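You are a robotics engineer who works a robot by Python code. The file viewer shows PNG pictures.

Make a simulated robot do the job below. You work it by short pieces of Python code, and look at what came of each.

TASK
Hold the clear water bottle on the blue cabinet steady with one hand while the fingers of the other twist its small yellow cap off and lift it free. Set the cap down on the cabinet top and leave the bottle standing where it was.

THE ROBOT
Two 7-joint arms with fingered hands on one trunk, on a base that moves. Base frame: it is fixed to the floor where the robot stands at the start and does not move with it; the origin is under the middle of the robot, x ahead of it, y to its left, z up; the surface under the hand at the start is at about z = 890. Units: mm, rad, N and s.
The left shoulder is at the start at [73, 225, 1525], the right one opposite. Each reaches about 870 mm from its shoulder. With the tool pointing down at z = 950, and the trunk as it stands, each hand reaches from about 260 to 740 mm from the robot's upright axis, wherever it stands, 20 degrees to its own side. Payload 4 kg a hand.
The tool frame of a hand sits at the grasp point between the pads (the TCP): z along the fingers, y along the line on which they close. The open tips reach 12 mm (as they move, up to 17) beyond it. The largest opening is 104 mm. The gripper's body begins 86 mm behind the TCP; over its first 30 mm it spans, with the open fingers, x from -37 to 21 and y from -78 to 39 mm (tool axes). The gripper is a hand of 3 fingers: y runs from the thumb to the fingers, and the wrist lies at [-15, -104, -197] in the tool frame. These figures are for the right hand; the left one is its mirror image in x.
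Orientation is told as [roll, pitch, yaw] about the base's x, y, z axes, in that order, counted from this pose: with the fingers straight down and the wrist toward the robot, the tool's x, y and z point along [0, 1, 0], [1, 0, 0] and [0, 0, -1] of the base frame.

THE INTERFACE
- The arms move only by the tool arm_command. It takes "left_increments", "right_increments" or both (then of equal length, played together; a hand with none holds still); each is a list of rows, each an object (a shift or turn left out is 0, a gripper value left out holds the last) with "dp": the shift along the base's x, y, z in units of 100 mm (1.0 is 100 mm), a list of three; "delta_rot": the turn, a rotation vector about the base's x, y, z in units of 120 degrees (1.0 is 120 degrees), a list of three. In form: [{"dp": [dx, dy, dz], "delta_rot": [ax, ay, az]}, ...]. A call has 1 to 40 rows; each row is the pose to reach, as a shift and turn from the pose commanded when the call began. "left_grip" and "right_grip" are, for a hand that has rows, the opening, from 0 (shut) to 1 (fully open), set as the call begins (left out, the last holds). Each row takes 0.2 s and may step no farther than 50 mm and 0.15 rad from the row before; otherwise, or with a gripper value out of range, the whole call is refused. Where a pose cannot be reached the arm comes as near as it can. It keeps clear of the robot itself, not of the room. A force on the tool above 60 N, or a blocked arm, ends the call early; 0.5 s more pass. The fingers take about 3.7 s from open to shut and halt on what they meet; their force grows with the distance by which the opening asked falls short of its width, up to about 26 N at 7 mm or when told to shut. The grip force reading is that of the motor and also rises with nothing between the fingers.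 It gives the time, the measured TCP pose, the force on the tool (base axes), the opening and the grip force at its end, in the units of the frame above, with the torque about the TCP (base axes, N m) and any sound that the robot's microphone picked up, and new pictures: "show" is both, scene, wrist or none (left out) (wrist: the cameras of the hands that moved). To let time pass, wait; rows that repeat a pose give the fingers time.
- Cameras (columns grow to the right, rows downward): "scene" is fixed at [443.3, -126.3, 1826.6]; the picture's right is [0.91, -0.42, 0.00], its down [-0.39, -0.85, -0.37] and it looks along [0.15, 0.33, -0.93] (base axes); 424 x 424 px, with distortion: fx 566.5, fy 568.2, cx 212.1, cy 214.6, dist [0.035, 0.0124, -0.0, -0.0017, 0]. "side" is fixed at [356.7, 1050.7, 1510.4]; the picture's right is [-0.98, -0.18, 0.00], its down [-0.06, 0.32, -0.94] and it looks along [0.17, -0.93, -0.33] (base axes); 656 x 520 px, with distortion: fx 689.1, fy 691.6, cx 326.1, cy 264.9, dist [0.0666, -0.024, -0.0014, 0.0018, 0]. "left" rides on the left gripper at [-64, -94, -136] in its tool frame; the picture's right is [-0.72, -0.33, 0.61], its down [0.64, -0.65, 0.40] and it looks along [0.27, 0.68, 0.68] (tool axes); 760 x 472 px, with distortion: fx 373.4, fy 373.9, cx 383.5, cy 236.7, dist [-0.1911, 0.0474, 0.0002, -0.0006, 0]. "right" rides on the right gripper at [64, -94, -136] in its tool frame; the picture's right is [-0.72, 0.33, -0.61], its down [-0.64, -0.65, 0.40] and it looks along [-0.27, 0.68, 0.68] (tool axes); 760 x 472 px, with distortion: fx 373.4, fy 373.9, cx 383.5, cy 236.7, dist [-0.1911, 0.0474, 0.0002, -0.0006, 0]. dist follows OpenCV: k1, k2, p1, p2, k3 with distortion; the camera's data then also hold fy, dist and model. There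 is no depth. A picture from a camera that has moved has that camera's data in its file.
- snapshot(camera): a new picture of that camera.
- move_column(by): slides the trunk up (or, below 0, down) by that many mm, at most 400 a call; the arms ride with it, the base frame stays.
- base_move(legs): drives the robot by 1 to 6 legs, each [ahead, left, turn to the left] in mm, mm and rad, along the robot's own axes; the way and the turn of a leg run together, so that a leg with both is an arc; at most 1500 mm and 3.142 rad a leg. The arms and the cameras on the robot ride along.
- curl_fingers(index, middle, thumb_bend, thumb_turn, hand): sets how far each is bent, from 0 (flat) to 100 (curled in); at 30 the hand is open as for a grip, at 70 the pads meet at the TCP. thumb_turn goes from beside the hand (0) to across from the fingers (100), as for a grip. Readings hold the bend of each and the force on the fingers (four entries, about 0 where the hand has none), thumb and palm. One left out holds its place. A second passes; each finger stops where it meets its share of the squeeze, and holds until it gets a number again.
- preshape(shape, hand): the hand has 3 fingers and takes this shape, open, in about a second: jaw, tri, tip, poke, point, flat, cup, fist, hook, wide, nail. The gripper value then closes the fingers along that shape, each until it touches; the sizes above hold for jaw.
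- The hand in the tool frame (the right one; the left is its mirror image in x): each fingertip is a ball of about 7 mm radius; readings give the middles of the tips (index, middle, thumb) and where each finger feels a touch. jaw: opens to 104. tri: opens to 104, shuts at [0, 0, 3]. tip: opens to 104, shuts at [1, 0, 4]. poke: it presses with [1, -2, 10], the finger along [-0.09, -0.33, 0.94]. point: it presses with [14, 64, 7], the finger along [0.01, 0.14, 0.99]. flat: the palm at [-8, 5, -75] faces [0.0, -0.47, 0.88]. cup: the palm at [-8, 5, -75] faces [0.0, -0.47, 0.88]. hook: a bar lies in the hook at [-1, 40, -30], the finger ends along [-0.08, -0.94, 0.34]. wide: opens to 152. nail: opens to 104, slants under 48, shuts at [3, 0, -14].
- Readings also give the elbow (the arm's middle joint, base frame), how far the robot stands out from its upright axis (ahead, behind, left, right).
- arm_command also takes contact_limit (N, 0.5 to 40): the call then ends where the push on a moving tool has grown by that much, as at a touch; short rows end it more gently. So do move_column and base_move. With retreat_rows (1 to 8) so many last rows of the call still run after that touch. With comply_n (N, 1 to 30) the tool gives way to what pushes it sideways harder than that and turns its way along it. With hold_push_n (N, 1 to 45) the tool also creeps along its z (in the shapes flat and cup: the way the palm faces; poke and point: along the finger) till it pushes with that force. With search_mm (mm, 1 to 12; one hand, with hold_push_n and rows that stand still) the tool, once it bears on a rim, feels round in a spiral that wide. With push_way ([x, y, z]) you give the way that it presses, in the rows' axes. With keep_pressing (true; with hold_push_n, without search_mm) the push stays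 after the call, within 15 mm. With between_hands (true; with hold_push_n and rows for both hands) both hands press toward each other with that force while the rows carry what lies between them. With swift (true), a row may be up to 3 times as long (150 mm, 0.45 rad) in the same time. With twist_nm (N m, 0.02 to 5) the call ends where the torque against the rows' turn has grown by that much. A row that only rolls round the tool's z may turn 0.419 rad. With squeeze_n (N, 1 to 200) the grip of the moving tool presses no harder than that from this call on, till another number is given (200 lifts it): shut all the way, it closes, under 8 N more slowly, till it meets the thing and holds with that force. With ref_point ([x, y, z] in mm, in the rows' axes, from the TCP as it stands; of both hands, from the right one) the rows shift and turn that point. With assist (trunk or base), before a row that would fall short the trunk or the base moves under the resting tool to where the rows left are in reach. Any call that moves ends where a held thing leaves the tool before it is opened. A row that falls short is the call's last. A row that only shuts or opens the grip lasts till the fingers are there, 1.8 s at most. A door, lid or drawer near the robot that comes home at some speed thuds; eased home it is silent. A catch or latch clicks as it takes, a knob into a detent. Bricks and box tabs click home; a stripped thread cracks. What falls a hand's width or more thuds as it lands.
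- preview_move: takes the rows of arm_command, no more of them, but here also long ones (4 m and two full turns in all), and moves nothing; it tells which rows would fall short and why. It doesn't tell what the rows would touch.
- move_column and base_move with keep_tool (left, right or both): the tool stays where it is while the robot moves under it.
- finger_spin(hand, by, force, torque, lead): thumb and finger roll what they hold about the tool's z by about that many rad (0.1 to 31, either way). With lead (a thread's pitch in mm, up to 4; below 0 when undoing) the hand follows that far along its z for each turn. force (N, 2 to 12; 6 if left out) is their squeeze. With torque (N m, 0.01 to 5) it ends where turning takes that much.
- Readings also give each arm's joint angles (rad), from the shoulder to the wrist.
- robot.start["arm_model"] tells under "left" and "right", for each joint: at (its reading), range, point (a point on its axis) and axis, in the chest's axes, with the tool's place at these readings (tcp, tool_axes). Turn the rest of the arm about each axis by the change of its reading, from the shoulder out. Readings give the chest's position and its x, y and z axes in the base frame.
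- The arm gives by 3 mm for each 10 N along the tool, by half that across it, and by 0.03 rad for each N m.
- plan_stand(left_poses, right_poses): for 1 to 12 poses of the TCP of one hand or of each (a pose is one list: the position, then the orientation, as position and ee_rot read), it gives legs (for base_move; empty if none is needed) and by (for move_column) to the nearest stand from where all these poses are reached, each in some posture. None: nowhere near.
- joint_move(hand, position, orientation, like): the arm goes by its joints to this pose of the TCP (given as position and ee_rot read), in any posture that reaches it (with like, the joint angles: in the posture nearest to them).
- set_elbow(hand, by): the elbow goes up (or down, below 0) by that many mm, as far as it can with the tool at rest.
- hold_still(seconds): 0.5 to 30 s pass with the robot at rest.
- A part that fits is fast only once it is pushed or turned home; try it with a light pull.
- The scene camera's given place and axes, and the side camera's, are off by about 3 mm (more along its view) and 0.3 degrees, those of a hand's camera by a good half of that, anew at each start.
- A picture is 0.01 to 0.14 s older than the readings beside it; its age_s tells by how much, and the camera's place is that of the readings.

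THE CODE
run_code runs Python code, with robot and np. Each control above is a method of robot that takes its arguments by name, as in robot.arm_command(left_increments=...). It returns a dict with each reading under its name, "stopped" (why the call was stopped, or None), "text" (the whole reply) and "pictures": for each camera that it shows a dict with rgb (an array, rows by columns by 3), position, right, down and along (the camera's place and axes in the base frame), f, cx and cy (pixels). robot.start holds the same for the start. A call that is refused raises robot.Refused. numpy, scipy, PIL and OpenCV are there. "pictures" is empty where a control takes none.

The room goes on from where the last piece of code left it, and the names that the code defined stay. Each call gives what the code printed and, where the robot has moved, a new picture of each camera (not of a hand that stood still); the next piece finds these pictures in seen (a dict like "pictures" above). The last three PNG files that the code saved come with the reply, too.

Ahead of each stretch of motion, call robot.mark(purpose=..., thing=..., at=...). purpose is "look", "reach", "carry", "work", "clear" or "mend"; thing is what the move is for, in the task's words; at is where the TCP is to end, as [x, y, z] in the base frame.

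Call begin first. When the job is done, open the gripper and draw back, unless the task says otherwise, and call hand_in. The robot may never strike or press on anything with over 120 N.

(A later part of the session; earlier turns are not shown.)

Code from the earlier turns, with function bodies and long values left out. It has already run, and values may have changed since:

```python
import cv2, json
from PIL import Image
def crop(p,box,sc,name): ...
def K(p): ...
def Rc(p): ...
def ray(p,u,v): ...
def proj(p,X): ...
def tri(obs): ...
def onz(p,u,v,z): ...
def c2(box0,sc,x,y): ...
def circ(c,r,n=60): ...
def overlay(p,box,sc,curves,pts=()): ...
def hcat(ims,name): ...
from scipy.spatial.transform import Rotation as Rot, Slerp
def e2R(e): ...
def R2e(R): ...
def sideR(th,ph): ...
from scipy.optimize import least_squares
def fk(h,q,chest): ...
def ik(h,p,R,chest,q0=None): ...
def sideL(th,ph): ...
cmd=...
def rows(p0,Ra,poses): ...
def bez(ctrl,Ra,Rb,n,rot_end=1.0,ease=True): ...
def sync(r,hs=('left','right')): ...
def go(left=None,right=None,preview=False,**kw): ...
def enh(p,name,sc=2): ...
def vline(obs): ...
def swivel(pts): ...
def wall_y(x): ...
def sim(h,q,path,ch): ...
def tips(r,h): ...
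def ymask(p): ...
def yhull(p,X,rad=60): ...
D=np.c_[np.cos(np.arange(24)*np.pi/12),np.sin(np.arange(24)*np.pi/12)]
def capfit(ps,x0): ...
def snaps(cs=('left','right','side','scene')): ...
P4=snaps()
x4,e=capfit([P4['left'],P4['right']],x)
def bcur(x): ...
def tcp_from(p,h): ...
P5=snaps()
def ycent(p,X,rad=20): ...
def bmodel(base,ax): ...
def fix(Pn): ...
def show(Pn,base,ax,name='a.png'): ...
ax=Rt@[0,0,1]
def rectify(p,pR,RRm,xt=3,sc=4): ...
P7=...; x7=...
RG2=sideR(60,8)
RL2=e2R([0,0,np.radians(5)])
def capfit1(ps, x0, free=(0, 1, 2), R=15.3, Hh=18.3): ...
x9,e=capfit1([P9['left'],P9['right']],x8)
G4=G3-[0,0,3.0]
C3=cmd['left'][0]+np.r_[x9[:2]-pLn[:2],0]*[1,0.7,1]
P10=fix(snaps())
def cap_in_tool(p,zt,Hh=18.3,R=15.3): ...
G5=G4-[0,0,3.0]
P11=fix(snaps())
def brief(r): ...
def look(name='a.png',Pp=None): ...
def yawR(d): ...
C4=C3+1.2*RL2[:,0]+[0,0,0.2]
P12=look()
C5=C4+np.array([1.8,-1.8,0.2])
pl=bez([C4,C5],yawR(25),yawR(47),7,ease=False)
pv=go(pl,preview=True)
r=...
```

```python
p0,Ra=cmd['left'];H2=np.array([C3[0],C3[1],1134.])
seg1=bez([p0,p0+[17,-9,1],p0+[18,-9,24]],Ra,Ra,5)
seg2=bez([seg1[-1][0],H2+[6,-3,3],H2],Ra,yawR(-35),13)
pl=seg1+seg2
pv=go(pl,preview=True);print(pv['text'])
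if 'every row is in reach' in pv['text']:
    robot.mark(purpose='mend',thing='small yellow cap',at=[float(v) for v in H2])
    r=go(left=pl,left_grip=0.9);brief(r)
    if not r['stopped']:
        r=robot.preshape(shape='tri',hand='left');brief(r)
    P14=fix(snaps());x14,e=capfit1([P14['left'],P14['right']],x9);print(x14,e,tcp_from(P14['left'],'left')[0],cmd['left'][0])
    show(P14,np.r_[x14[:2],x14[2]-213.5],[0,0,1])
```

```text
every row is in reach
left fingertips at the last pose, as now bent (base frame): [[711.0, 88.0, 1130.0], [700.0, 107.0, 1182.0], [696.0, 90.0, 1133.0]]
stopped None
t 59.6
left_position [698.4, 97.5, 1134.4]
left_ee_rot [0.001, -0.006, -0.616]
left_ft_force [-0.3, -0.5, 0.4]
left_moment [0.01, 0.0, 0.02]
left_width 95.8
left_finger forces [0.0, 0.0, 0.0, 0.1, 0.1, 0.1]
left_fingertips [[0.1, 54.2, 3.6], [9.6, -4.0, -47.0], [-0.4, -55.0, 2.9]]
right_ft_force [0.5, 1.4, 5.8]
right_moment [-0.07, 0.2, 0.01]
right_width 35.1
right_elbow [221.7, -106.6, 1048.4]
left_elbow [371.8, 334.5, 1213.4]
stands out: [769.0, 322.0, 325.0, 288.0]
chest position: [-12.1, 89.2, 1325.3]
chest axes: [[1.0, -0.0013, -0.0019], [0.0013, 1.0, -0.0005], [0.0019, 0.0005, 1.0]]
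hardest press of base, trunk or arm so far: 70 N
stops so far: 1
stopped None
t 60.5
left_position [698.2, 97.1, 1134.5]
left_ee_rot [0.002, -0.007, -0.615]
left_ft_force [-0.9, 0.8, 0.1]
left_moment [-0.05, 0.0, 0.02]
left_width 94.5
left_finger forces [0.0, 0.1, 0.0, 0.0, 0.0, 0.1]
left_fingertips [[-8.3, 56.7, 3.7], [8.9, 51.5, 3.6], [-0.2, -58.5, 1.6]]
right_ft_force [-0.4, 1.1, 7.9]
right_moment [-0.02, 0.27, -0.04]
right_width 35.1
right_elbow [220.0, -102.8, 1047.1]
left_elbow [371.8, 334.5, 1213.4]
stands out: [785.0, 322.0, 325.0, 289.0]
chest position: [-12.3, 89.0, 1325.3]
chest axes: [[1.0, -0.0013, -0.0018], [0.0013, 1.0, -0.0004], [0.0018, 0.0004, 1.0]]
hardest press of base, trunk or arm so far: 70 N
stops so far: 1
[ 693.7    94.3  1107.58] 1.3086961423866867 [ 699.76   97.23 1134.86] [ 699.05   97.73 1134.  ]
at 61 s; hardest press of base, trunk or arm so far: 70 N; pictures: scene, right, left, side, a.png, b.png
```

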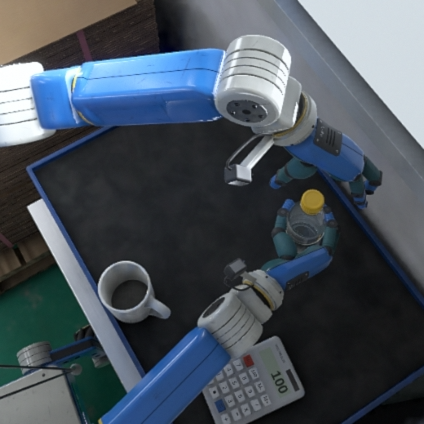

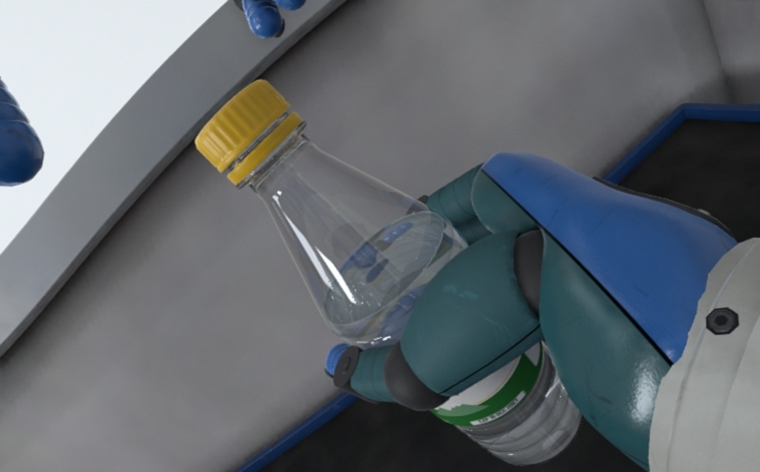

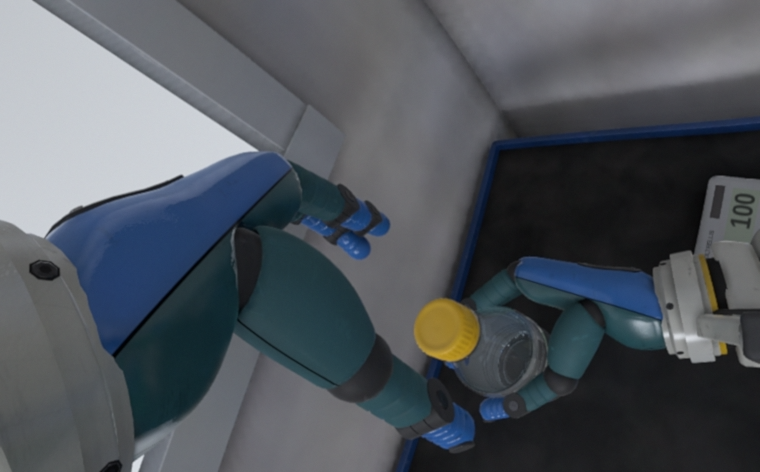

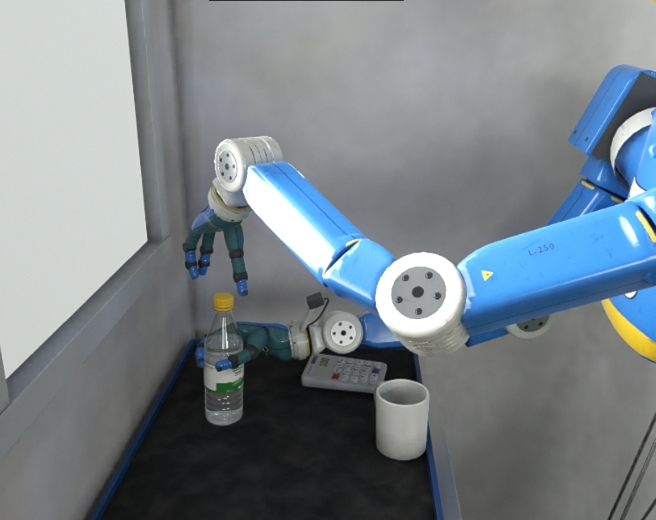

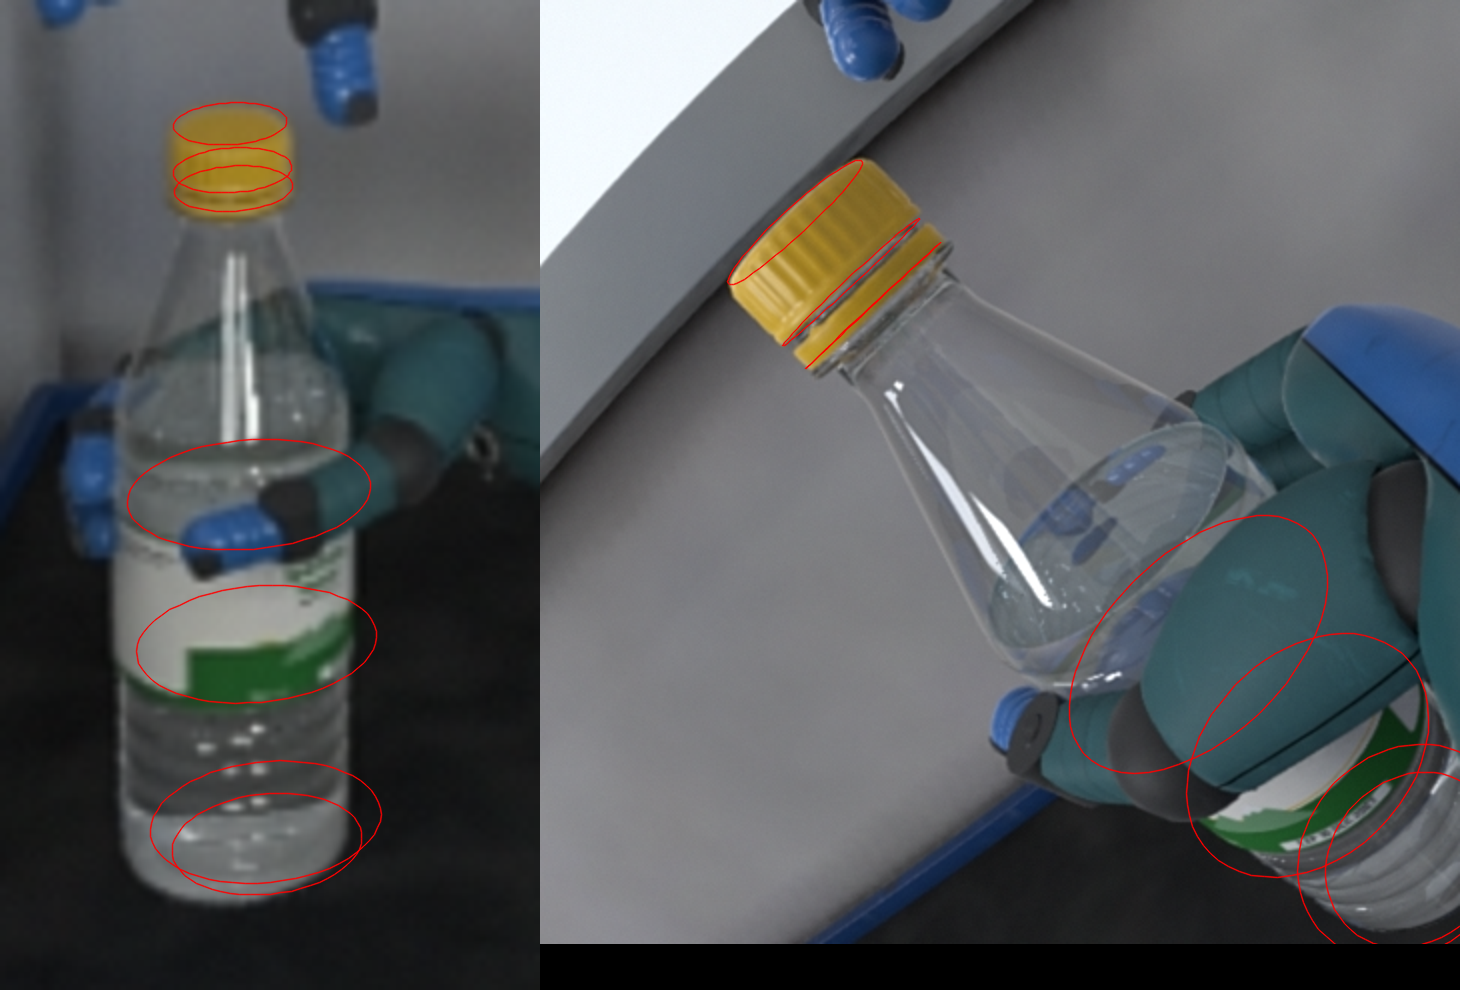

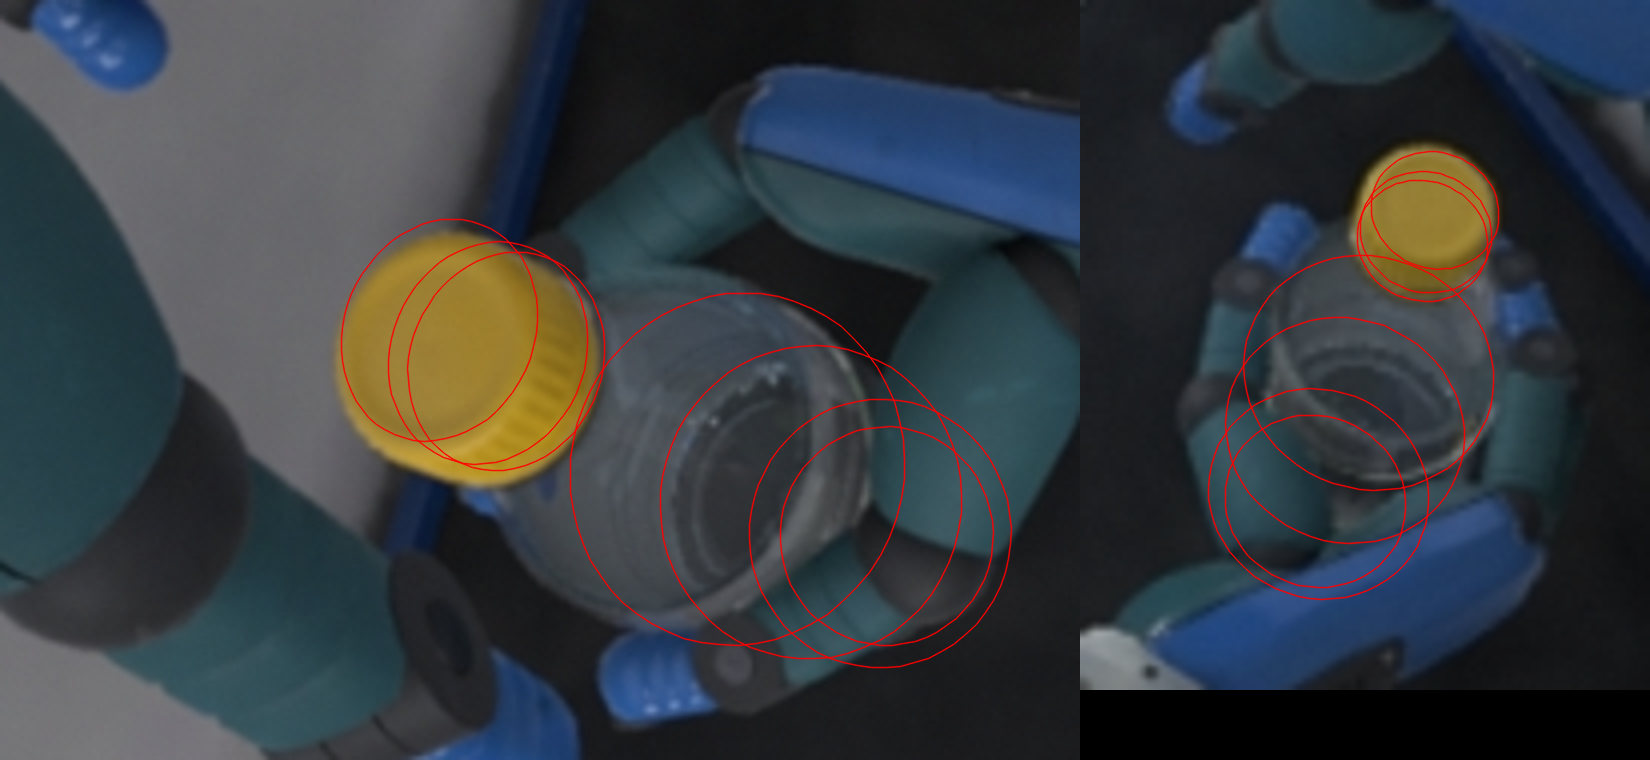

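```python
def virt(p,c,half=22,sc=14):
    # virtual view toward point c, z up, mm scale at c
    o=p['position'];d=(c-o)/np.linalg.norm(c-o);u=np.cross(d,[0,0,1]);u/=np.linalg.norm(u);v=np.cross(u,d)
    a=np.arange(-half,half,1/sc);A,Bv=np.meshgrid(a,-a);X=c+A.ravel()[:,None]*u+Bv.ravel()[:,None]*v
    uv=proj(p,X).reshape(*A.shape,2).astype(np.float32);return cv2.remap(p['rgb'],uv[...,0],uv[...,1],cv2.INTER_CUBIC)
V=[virt(P4['right'],x4[:3]-[0,0,10]),virt(P7['right'],x7[:3]-[0,0,10]),virt(P14['right'],x14-[0,0,10])]
hcat(V,'a.png')
```

```text
at 61 s; hardest press of base, trunk or arm so far: 70 N; pictures: a.png
```

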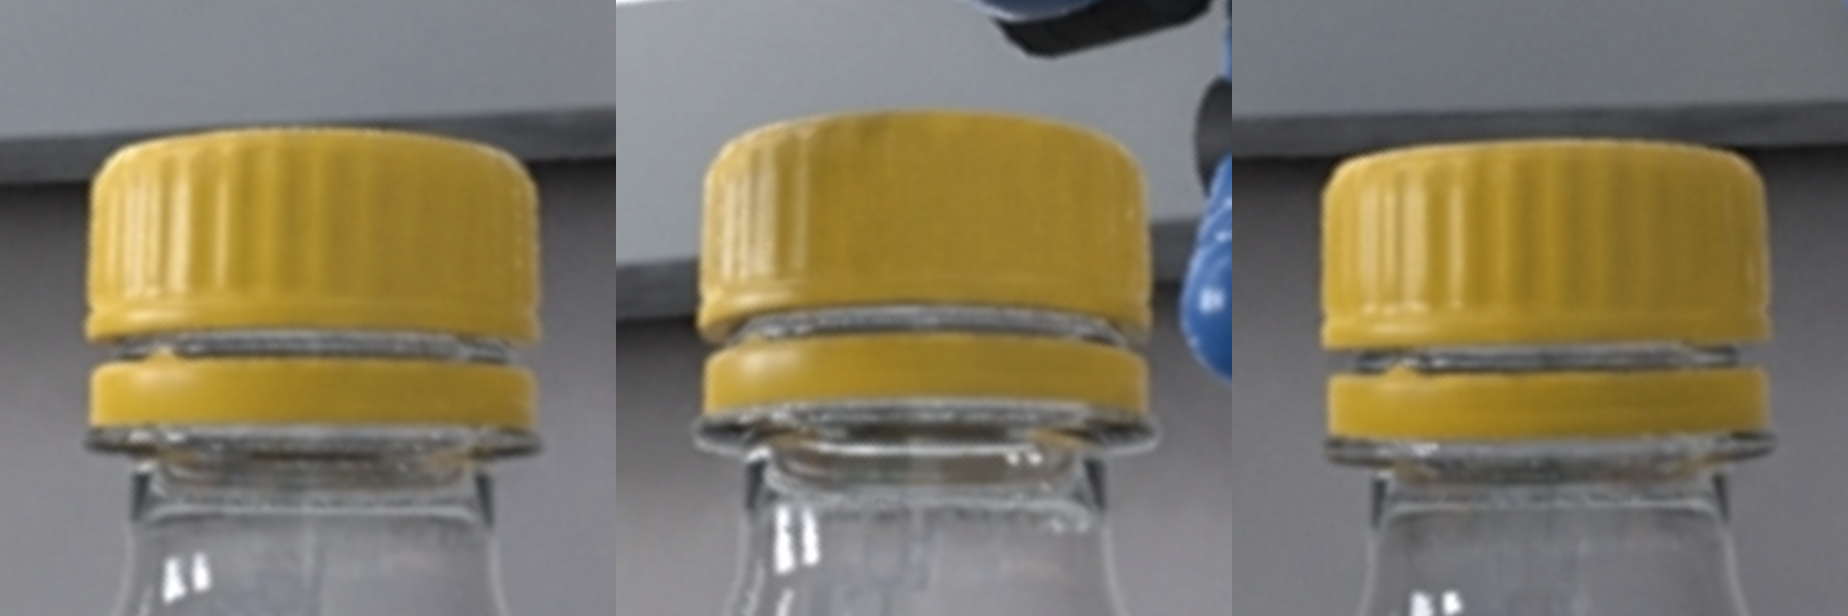

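```python
def gap(v,c0=250,c1=370):
    f=v[:,c0:c1].astype(float);y=(f[...,0]-f[...,2]);out=[]
    for j in range(0,y.shape[1],6):
        a=y[:,j:j+6].mean(1);th=0.5*np.percentile(a[a>50],60) if (a>50).any() else 1e3;e=np.nonzero(np.diff((a>th).astype(int)))[0]
        if len(e)==4: out.append(np.diff(e)/14)
    return np.mean(out,0) if out else None,len(out)
print([gap(v) for v in V])
p0,Ra=cmd['right'];piv=np.array([680,96,892.])
pr=[]
for i in range(1,9):
    u=i/8;s=3*u*u-2*u**3;Rt=Rot.from_rotvec(np.radians([-0.2,1.9,0])*s).as_matrix();pr.append((piv+Rt@(p0-piv)-[0,0,0.7*s],Rt@Ra))
C6=np.array([699.6,96.3,1102.6])
pl=bez([H2,C6],yawR(-35),yawR(-35),8)
robot.mark(purpose='mend',thing='small yellow cap',at=[float(v) for v in C6])
r=go(pl,pr,left_grip=0.42);brief(r)
P15=fix(snaps());x15,e=capfit1([P15['left'],P15['right']],x9);print(x15,e,tcp_from(P15['left'],'left')[0],cap_in_tool(P15['left'],-2.8))
show(P15,np.r_[x15[:2],x15[2]-213.5],[0,0,1])
```

```text
[(array([14.11,  2.19,  4.57]), 20), (array([13.58,  2.22,  4.46]), 20), (array([14.3 ,  2.19,  4.56]), 20)]
stopped None
t 62.5
left_position [699.0, 94.6, 1102.0]
left_ee_rot [0.002, -0.007, -0.615]
left_ft_force [0.4, -0.8, 1.0]
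left_moment [-0.02, 0.01, 0.01]
left_width 43.7
left_finger forces [0.1, 0.0, 0.1, 0.0, 0.1, 0.0]
left_fingertips [[-8.0, 28.0, 4.0], [9.0, 28.9, 3.8], [-0.6, -29.5, 3.2]]
right_ft_force [0.5, 0.4, 8.7]
right_moment [-0.03, 0.22, -0.01]
right_width 35.1
right_elbow [221.9, -102.3, 1050.8]
left_elbow [362.8, 336.4, 1200.0]
stands out: [776.0, 322.0, 324.0, 289.0]
chest position: [-12.4, 89.0, 1325.3]
chest axes: [[1.0, -0.0013, -0.0017], [0.0013, 1.0, -0.0003], [0.0017, 0.0003, 1.0]]
hardest press of base, trunk or arm so far: 70 N
stops so far: 1
[ 701.38   94.92 1105.39] 0.7843848624437797 [ 701.21   94.15 1103.68] (array([ 0.01, -0.6 ]), np.float64(0.2610683941423986))
at 63 s; hardest press of base, trunk or arm so far: 70 N; pictures: scene, left, side, a.png, b.png
```

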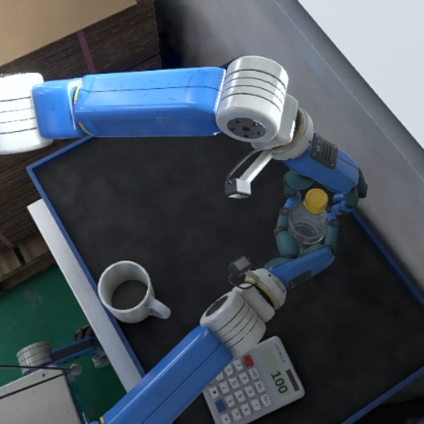

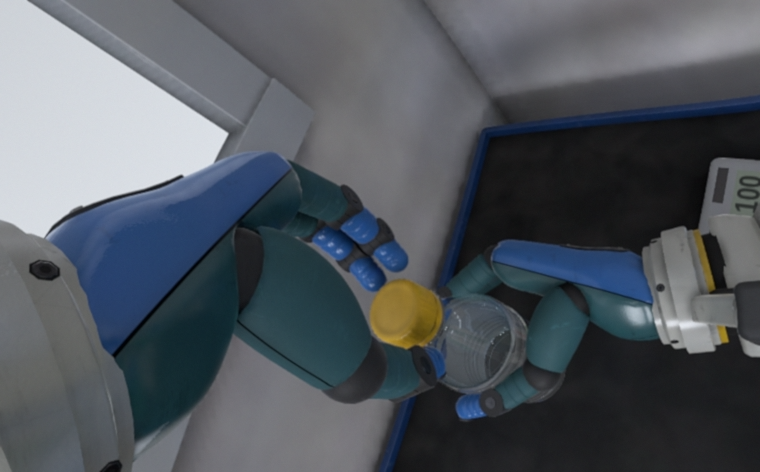

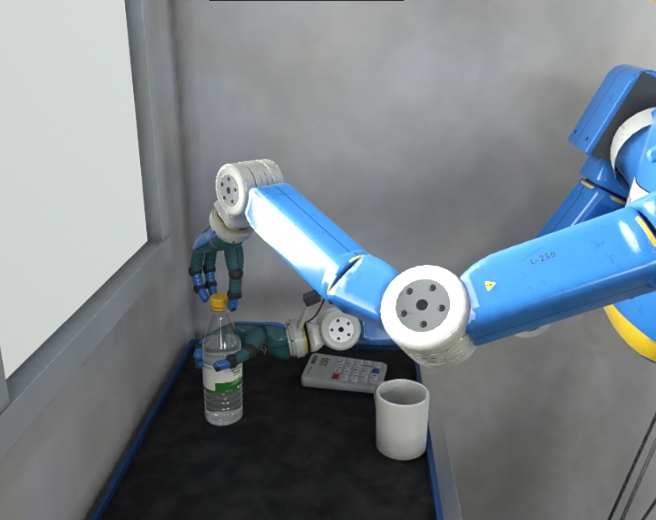

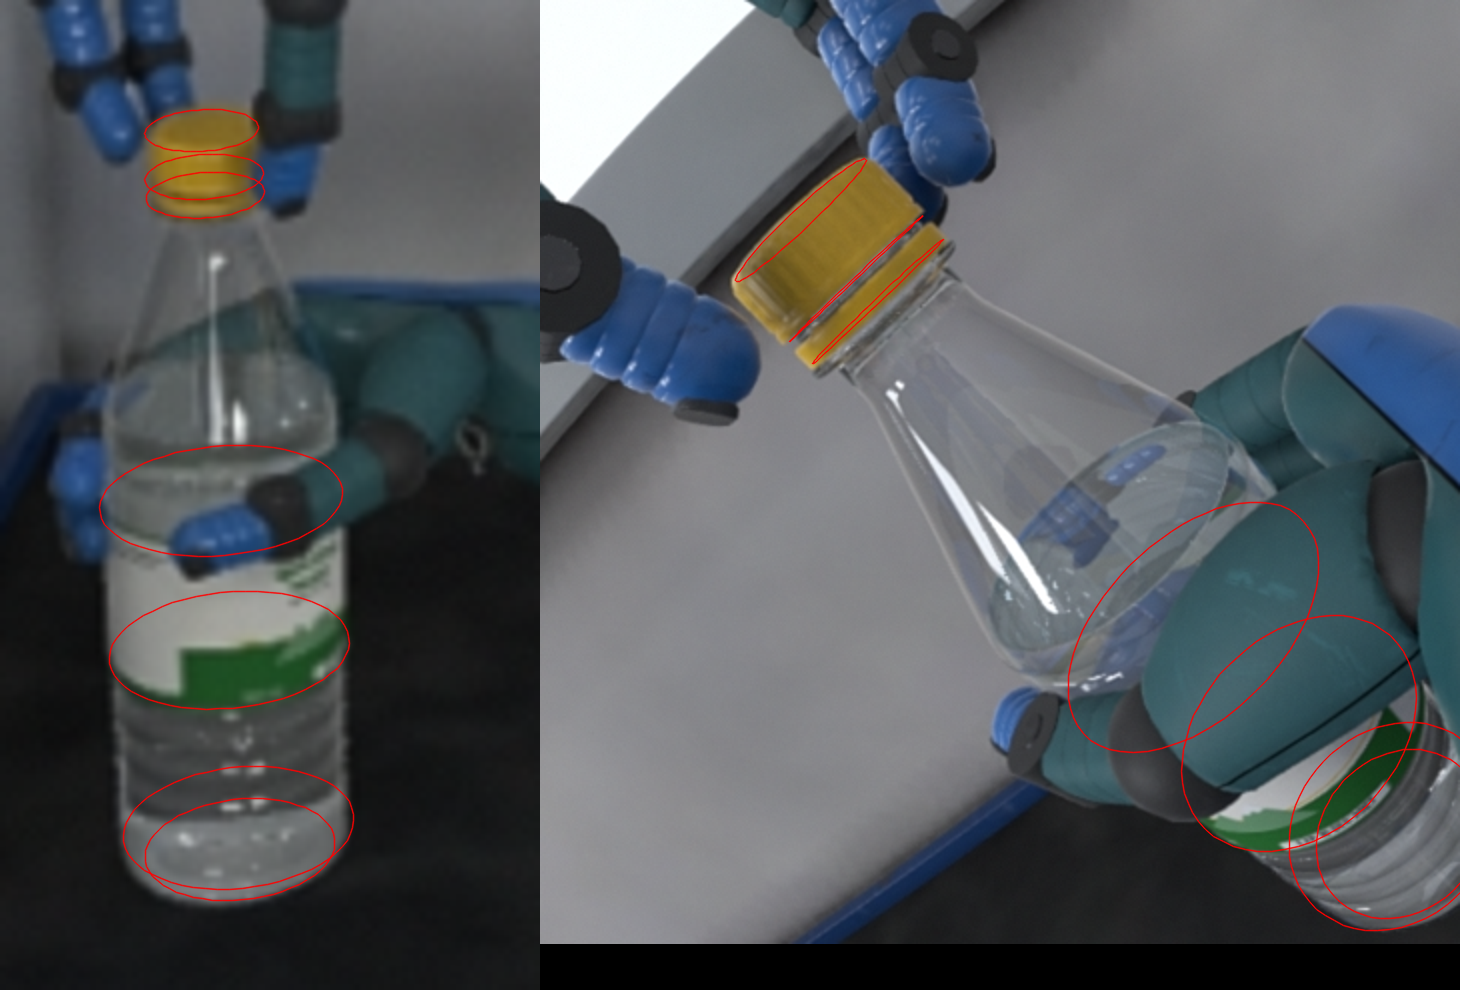

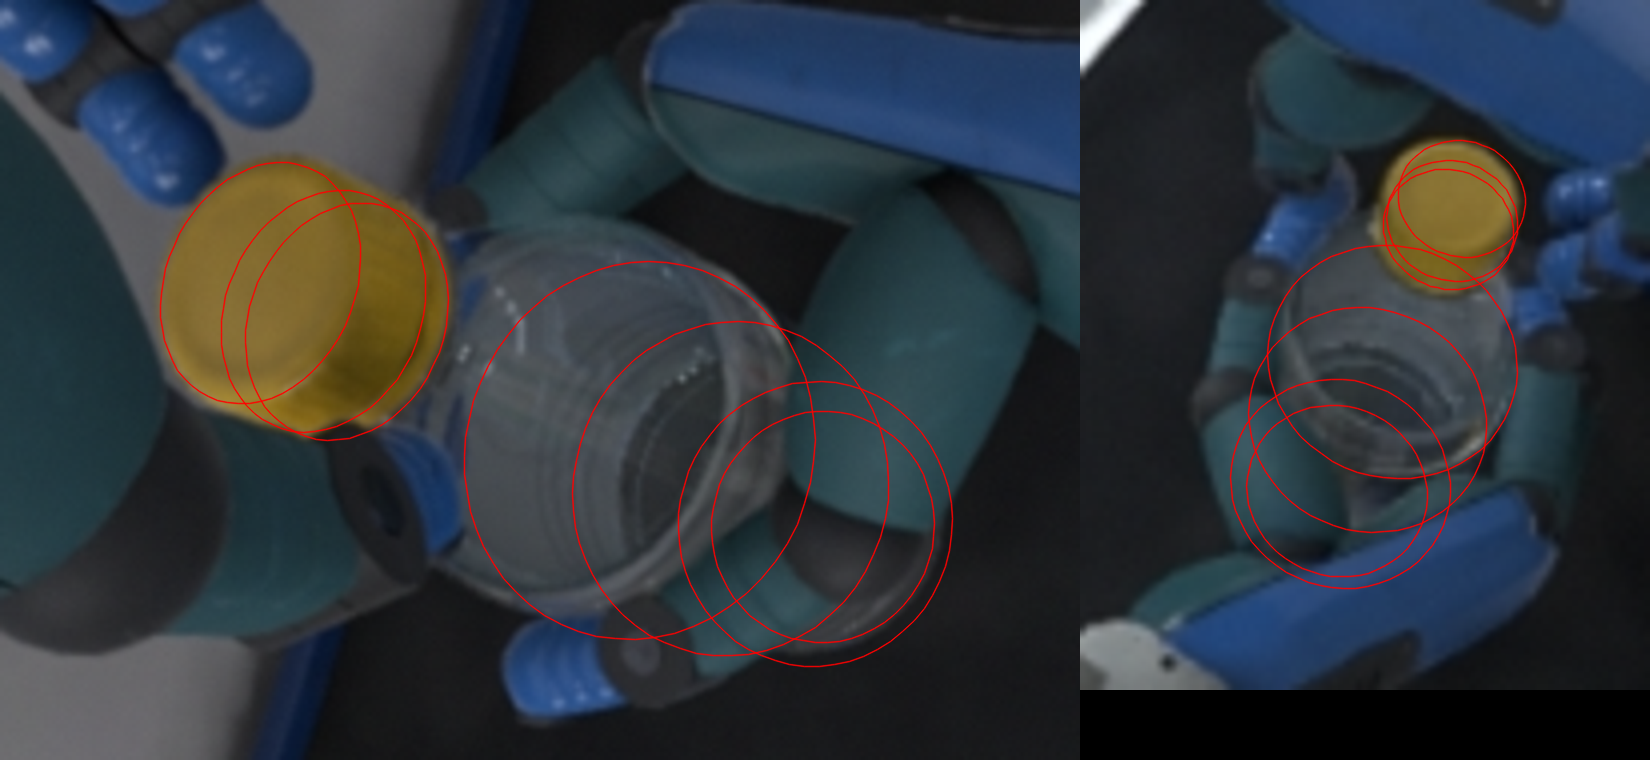

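```python
C7=C6-[0,0,1.2]
robot.mark(purpose='reach',thing='small yellow cap',at=[float(v) for v in C7])
r=go(left=[(C7,yawR(-35))]*7,left_grip=0.0,squeeze_n=200);brief(r)
P16=fix(snaps());print(cap_in_tool(P16['left'],-4))
ff=r['left_finger forces']
if min(ff[0],ff[1])>3:
    robot.mark(purpose='work',thing='small yellow cap',at=[float(v) for v in C7])
    r=go(left=bez([C7,C7+[0,0,.1]],yawR(-35),yawR(-20),5,ease=False),twist_nm=0.6);brief(r)
P17=look();print(cap_in_tool(P17['left'],-4))
hcat([virt(Pn['right'],x15-[0,0,10],32,9) for Pn in (P15,P16,P17)],'b.png')
```

```text
stopped None
t 64.4
left_position [698.1, 95.0, 1101.4]
left_ee_rot [0.003, -0.006, -0.613]
left_ft_force [-0.4, 0.1, -0.8]
left_mean force [-0.13, -0.04, -0.05]
left_moment [-0.02, 0.0, 0.06]
left_width 24.2
left_finger forces [7.9, 9.8, 0.0, 0.1, 17.5, 0.0]
left_fingertips [[-9.2, 17.7, 3.0], [8.8, 18.1, 3.1], [-1.5, -21.6, 3.6]]
left_touch [[-6.8, 14.0, 4.4], [6.7, 14.2, 3.2], [0.0, -15.7, 3.0]]
right_ft_force [1.8, 1.2, 7.9]
right_mean force [1.09, 0.96, 8.48]
right_moment [-0.02, 0.3, -0.04]
right_width 35.1
right_elbow [221.7, -103.4, 1050.3]
left_elbow [362.8, 336.4, 1200.0]
stands out: [771.0, 322.0, 324.0, 289.0]
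chest position: [-12.4, 89.0, 1325.3]
chest axes: [[1.0, -0.0013, -0.0017], [0.0013, 1.0, -0.0004], [0.0017, 0.0004, 1.0]]
hardest press of base, trunk or arm so far: 70 N
stops so far: 1
(array([-0.7 , -0.44]), np.float64(0.5990242078933932))
stopped None
t 66.6
left_position [698.1, 95.2, 1101.2]
left_ee_rot [-0.002, -0.002, -0.36]
left_ft_force [0.0, -1.5, 0.4]
left_moment [0.0, -0.02, -0.24]
left_width 21.7
left_finger forces [13.5, 12.1, 0.1, 0.0, 24.2, 0.0]
left_fingertips [[-8.1, 15.9, 2.8], [9.5, 17.9, 4.1], [3.0, -20.2, 2.7]]
left_touch [[-5.5, 12.5, 3.6], [8.7, 14.5, 4.0], [3.1, -16.2, 1.3]]
right_ft_force [3.0, 1.8, 8.1]
right_moment [-0.08, 0.23, 0.22]
right_width 35.1
right_elbow [222.5, -102.0, 1051.0]
left_elbow [362.0, 327.3, 1194.6]
stands out: [774.0, 322.0, 317.0, 289.0]
chest position: [-12.4, 88.9, 1325.4]
chest axes: [[1.0, -0.0013, -0.0016], [0.0013, 1.0, -0.0002], [0.0016, 0.0002, 1.0]]
hardest press of base, trunk or arm so far: 70 N
stops so far: 1
(array([ 1.45, -0.09]), np.float64(0.6106001167577872))
at 67 s; hardest press of base, trunk or arm so far: 70 N; pictures: scene, left, side, a.png, b.png
```

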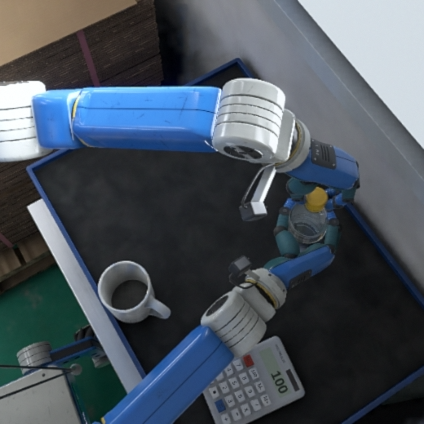

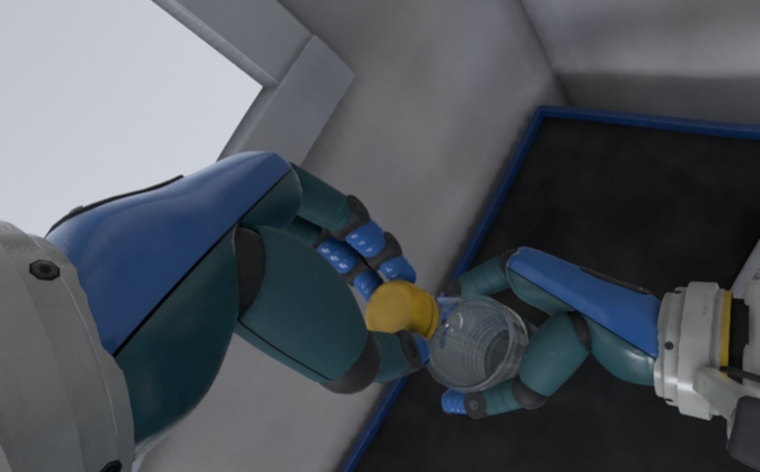

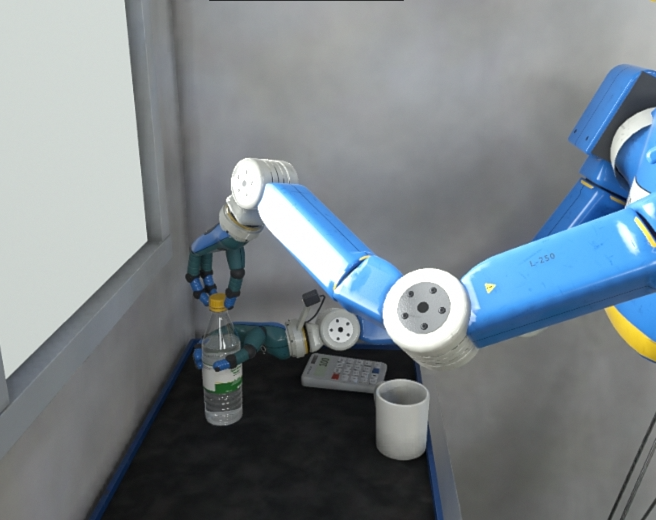

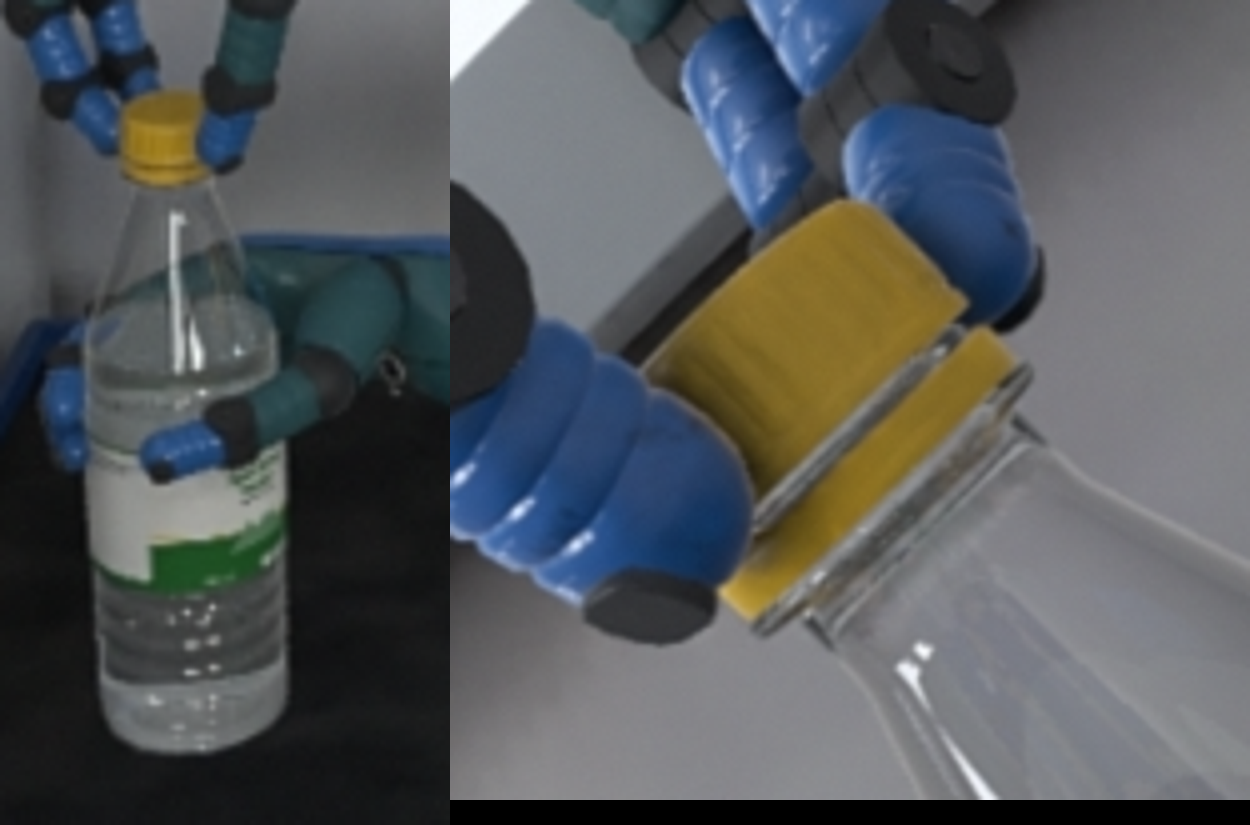

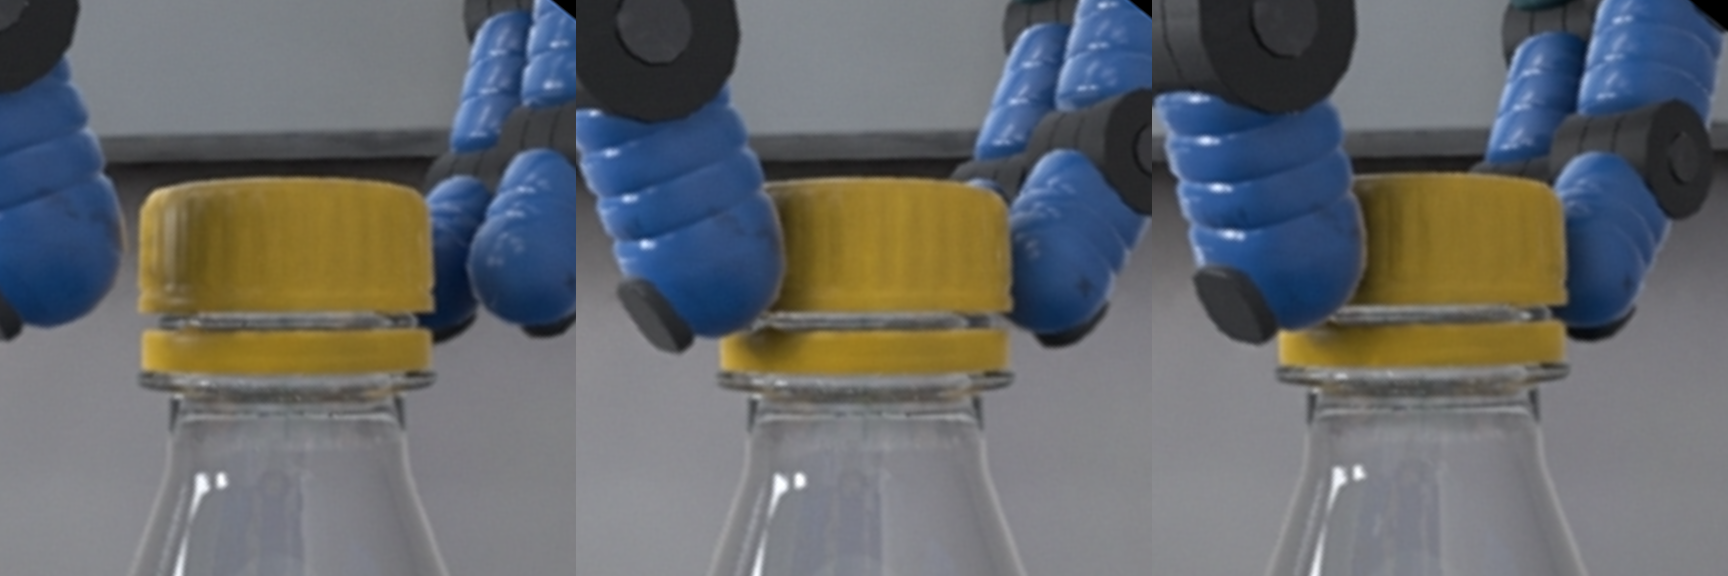

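```python
c=cmd['left'][0]
r=go(left=bez([c,c+0.8*yawR(-15)[:,0]+[0,0,.1]],yawR(-20),yawR(-6),5,ease=False),twist_nm=0.45);brief(r)
P18=look();print(cap_in_tool(P18['left'],-4))
hcat([virt(Pn['right'],x15-[0,0,10],32,9) for Pn in (P16,P17,P18)],'b.png')
print([gap(virt(Pn['right'],x15-[0,0,10]),380,460) for Pn in (P15,P16,P17,P18)])
```

```text
stopped None
t 68.1
left_position [698.4, 94.9, 1101.2]
left_ee_rot [-0.007, -0.007, -0.122]
left_ft_force [-0.6, -2.9, 0.5]
left_moment [-0.04, -0.01, -0.49]
left_width 21.6
left_finger forces [14.7, 12.1, 0.0, 0.1, 25.2, 0.1]
left_fingertips [[-8.1, 15.1, 2.9], [9.5, 17.9, 4.1], [4.0, -20.3, 1.9]]
left_touch [[-5.8, 12.5, 3.3], [8.7, 13.6, 3.9], [4.2, -15.8, 1.7]]
right_ft_force [1.4, 1.9, 7.8]
right_moment [-0.08, 0.25, 0.41]
right_width 35.0
right_elbow [223.6, -107.4, 1053.9]
left_elbow [360.4, 319.6, 1195.5]
stands out: [773.0, 322.0, 307.0, 289.0]
chest position: [-12.4, 88.7, 1325.7]
chest axes: [[1.0, -0.0013, -0.0016], [0.0013, 1.0, -0.0001], [0.0016, 0.0001, 1.0]]
hardest press of base, trunk or arm so far: 70 N
stops so far: 1
(array([ 2.17, -0.39]), np.float64(0.4849019638676779))
[(array([14.5 ,  2.08,  4.68]), 14), (array([14.45,  2.12,  4.68]), 14), (array([14.05,  2.04,  4.53]), 14), (array([13.98,  2.11,  4.49]), 14)]
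at 68 s; hardest press of base, trunk or arm so far: 70 N; pictures: scene, left, side, a.png, b.png
```

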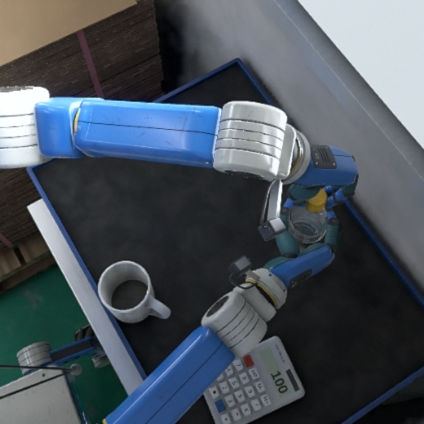

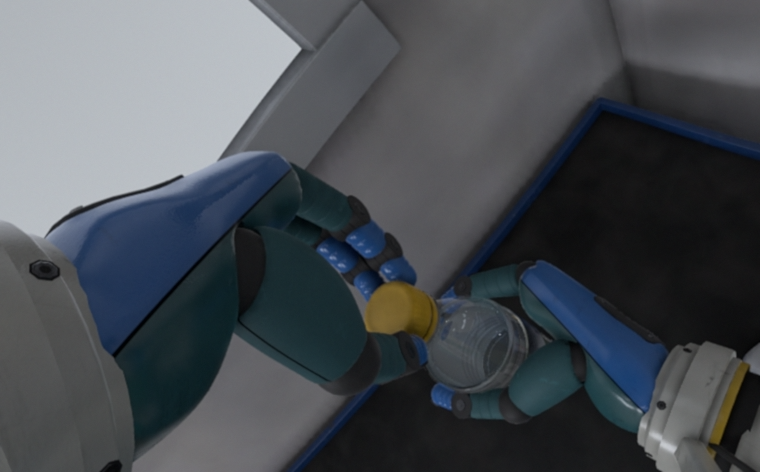

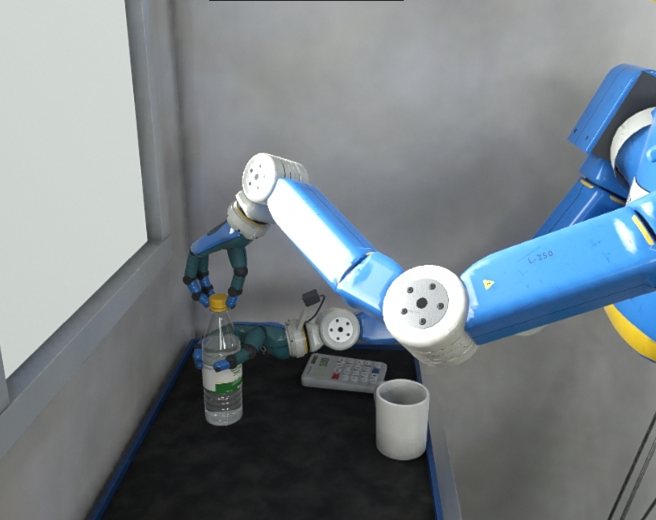

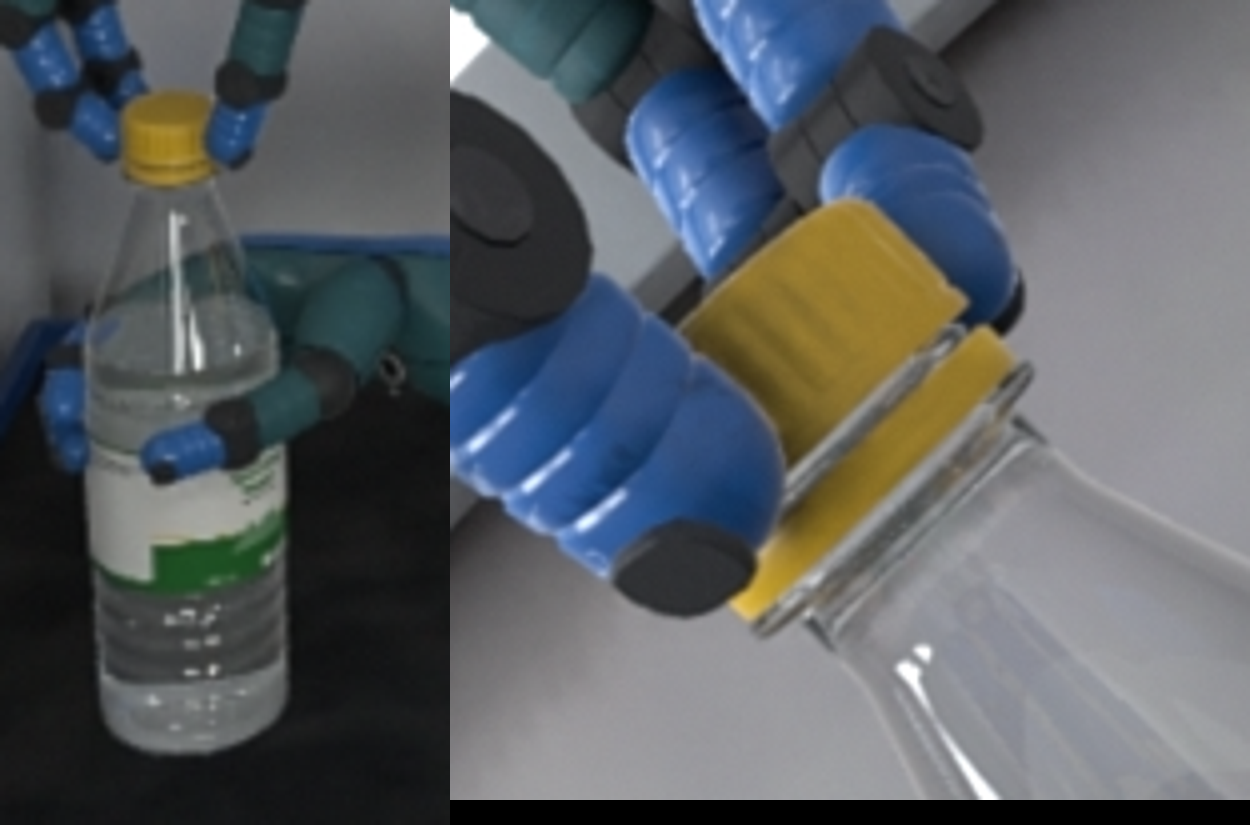

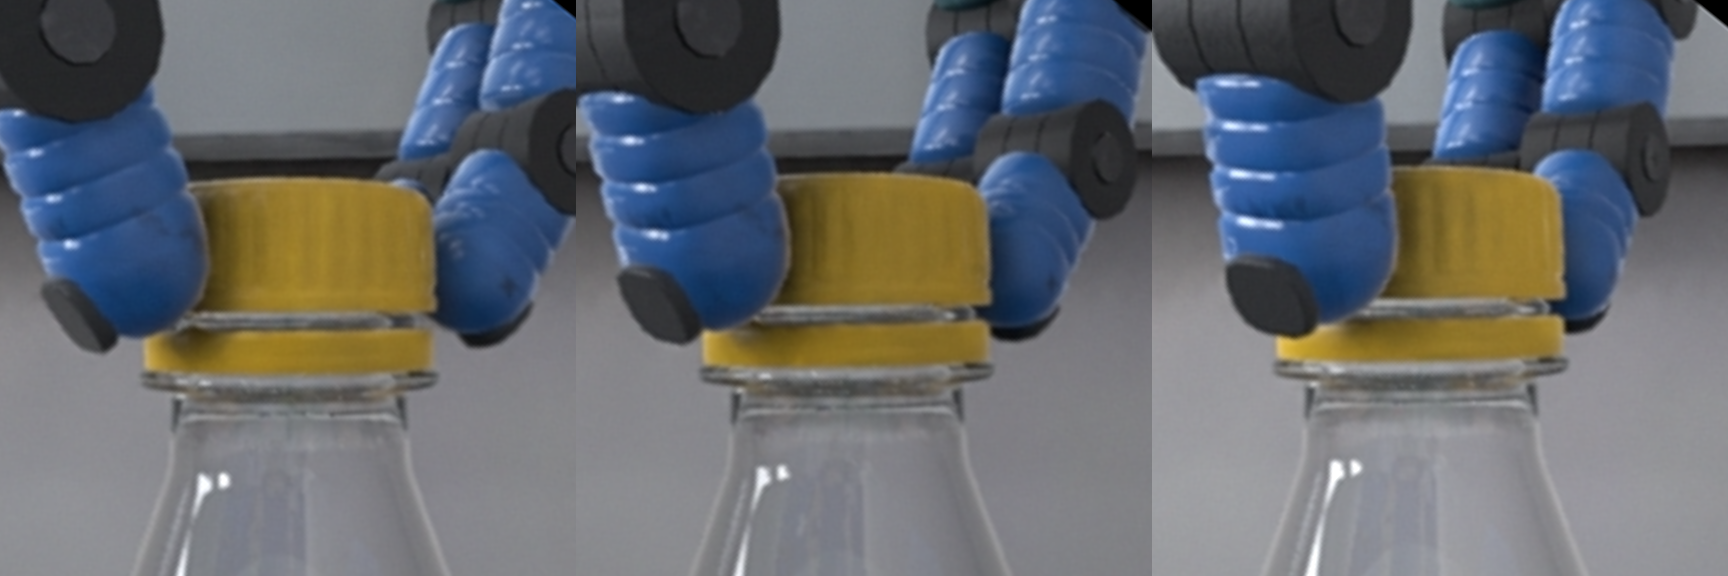

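```python
import matplotlib;matplotlib.use('Agg')
import matplotlib.pyplot as plt
from scipy.ndimage import gaussian_filter1d as gf
def fixedview(p,ref=P17['right'],**k):
    q=dict(ref);q['rgb']=p['rgb'];return virt(q,x15-[0,0,10],**k)
fig,ax=plt.subplots(5,1,figsize=(11,10),sharex=True);ims=[]
for a,Pn in zip(ax,(P14,P15,P16,P17,P18)):
    v=fixedview(Pn['right']);pr_=v[170:290,:,:2].astype(float).mean((0,2));a.plot(gf(pr_,2)-gf(pr_,18));a.set_ylim(-8,8);a.grid()
    g=v[...,:2].astype(float).mean(2);g=gf(g,10,axis=0);g=g-gf(g,20,axis=1);ims.append(np.clip(128+g*14,0,255).astype(np.uint8)[120:340])
plt.tight_layout();plt.savefig('a.png');Image.fromarray(np.vstack(ims)).save('b.png')
```

```text
Traceback (most recent call last):
  File "code35", line 2, in <module>
    import matplotlib;matplotlib.use('Agg')
    ^^^^^^^^^^^^^^^^^
ModuleNotFoundError: No module named 'matplotlib'
at 68 s; hardest press of base, trunk or arm so far: 70 N; pictures: none, as the robot has not moved
```

```python
from scipy.ndimage import gaussian_filter1d as gf
def fixedview(p,ref=P17['right'],**k):
    q=dict(ref);q['rgb']=p['rgb'];return virt(q,x15-[0,0,10],**k)
def ribs(Ps,name='b.png'):
    ims=[]
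    for Pn in Ps:
        v=fixedview(Pn['right']);g=v[...,:2].astype(float).mean(2);g=gf(g,14,axis=0);g=g-gf(g,20,axis=1)
        g=np.clip(128+g*22,0,255).astype(np.uint8);ims.append(np.hstack([np.repeat(g[...,None],3,2),v])[130:330])
    Image.fromarray(np.vstack(ims)).save(name)
ribs((P14,P15,P16,P17,P18))
```

```text
at 68 s; hardest press of base, trunk or arm so far: 70 N; pictures: b.png
```

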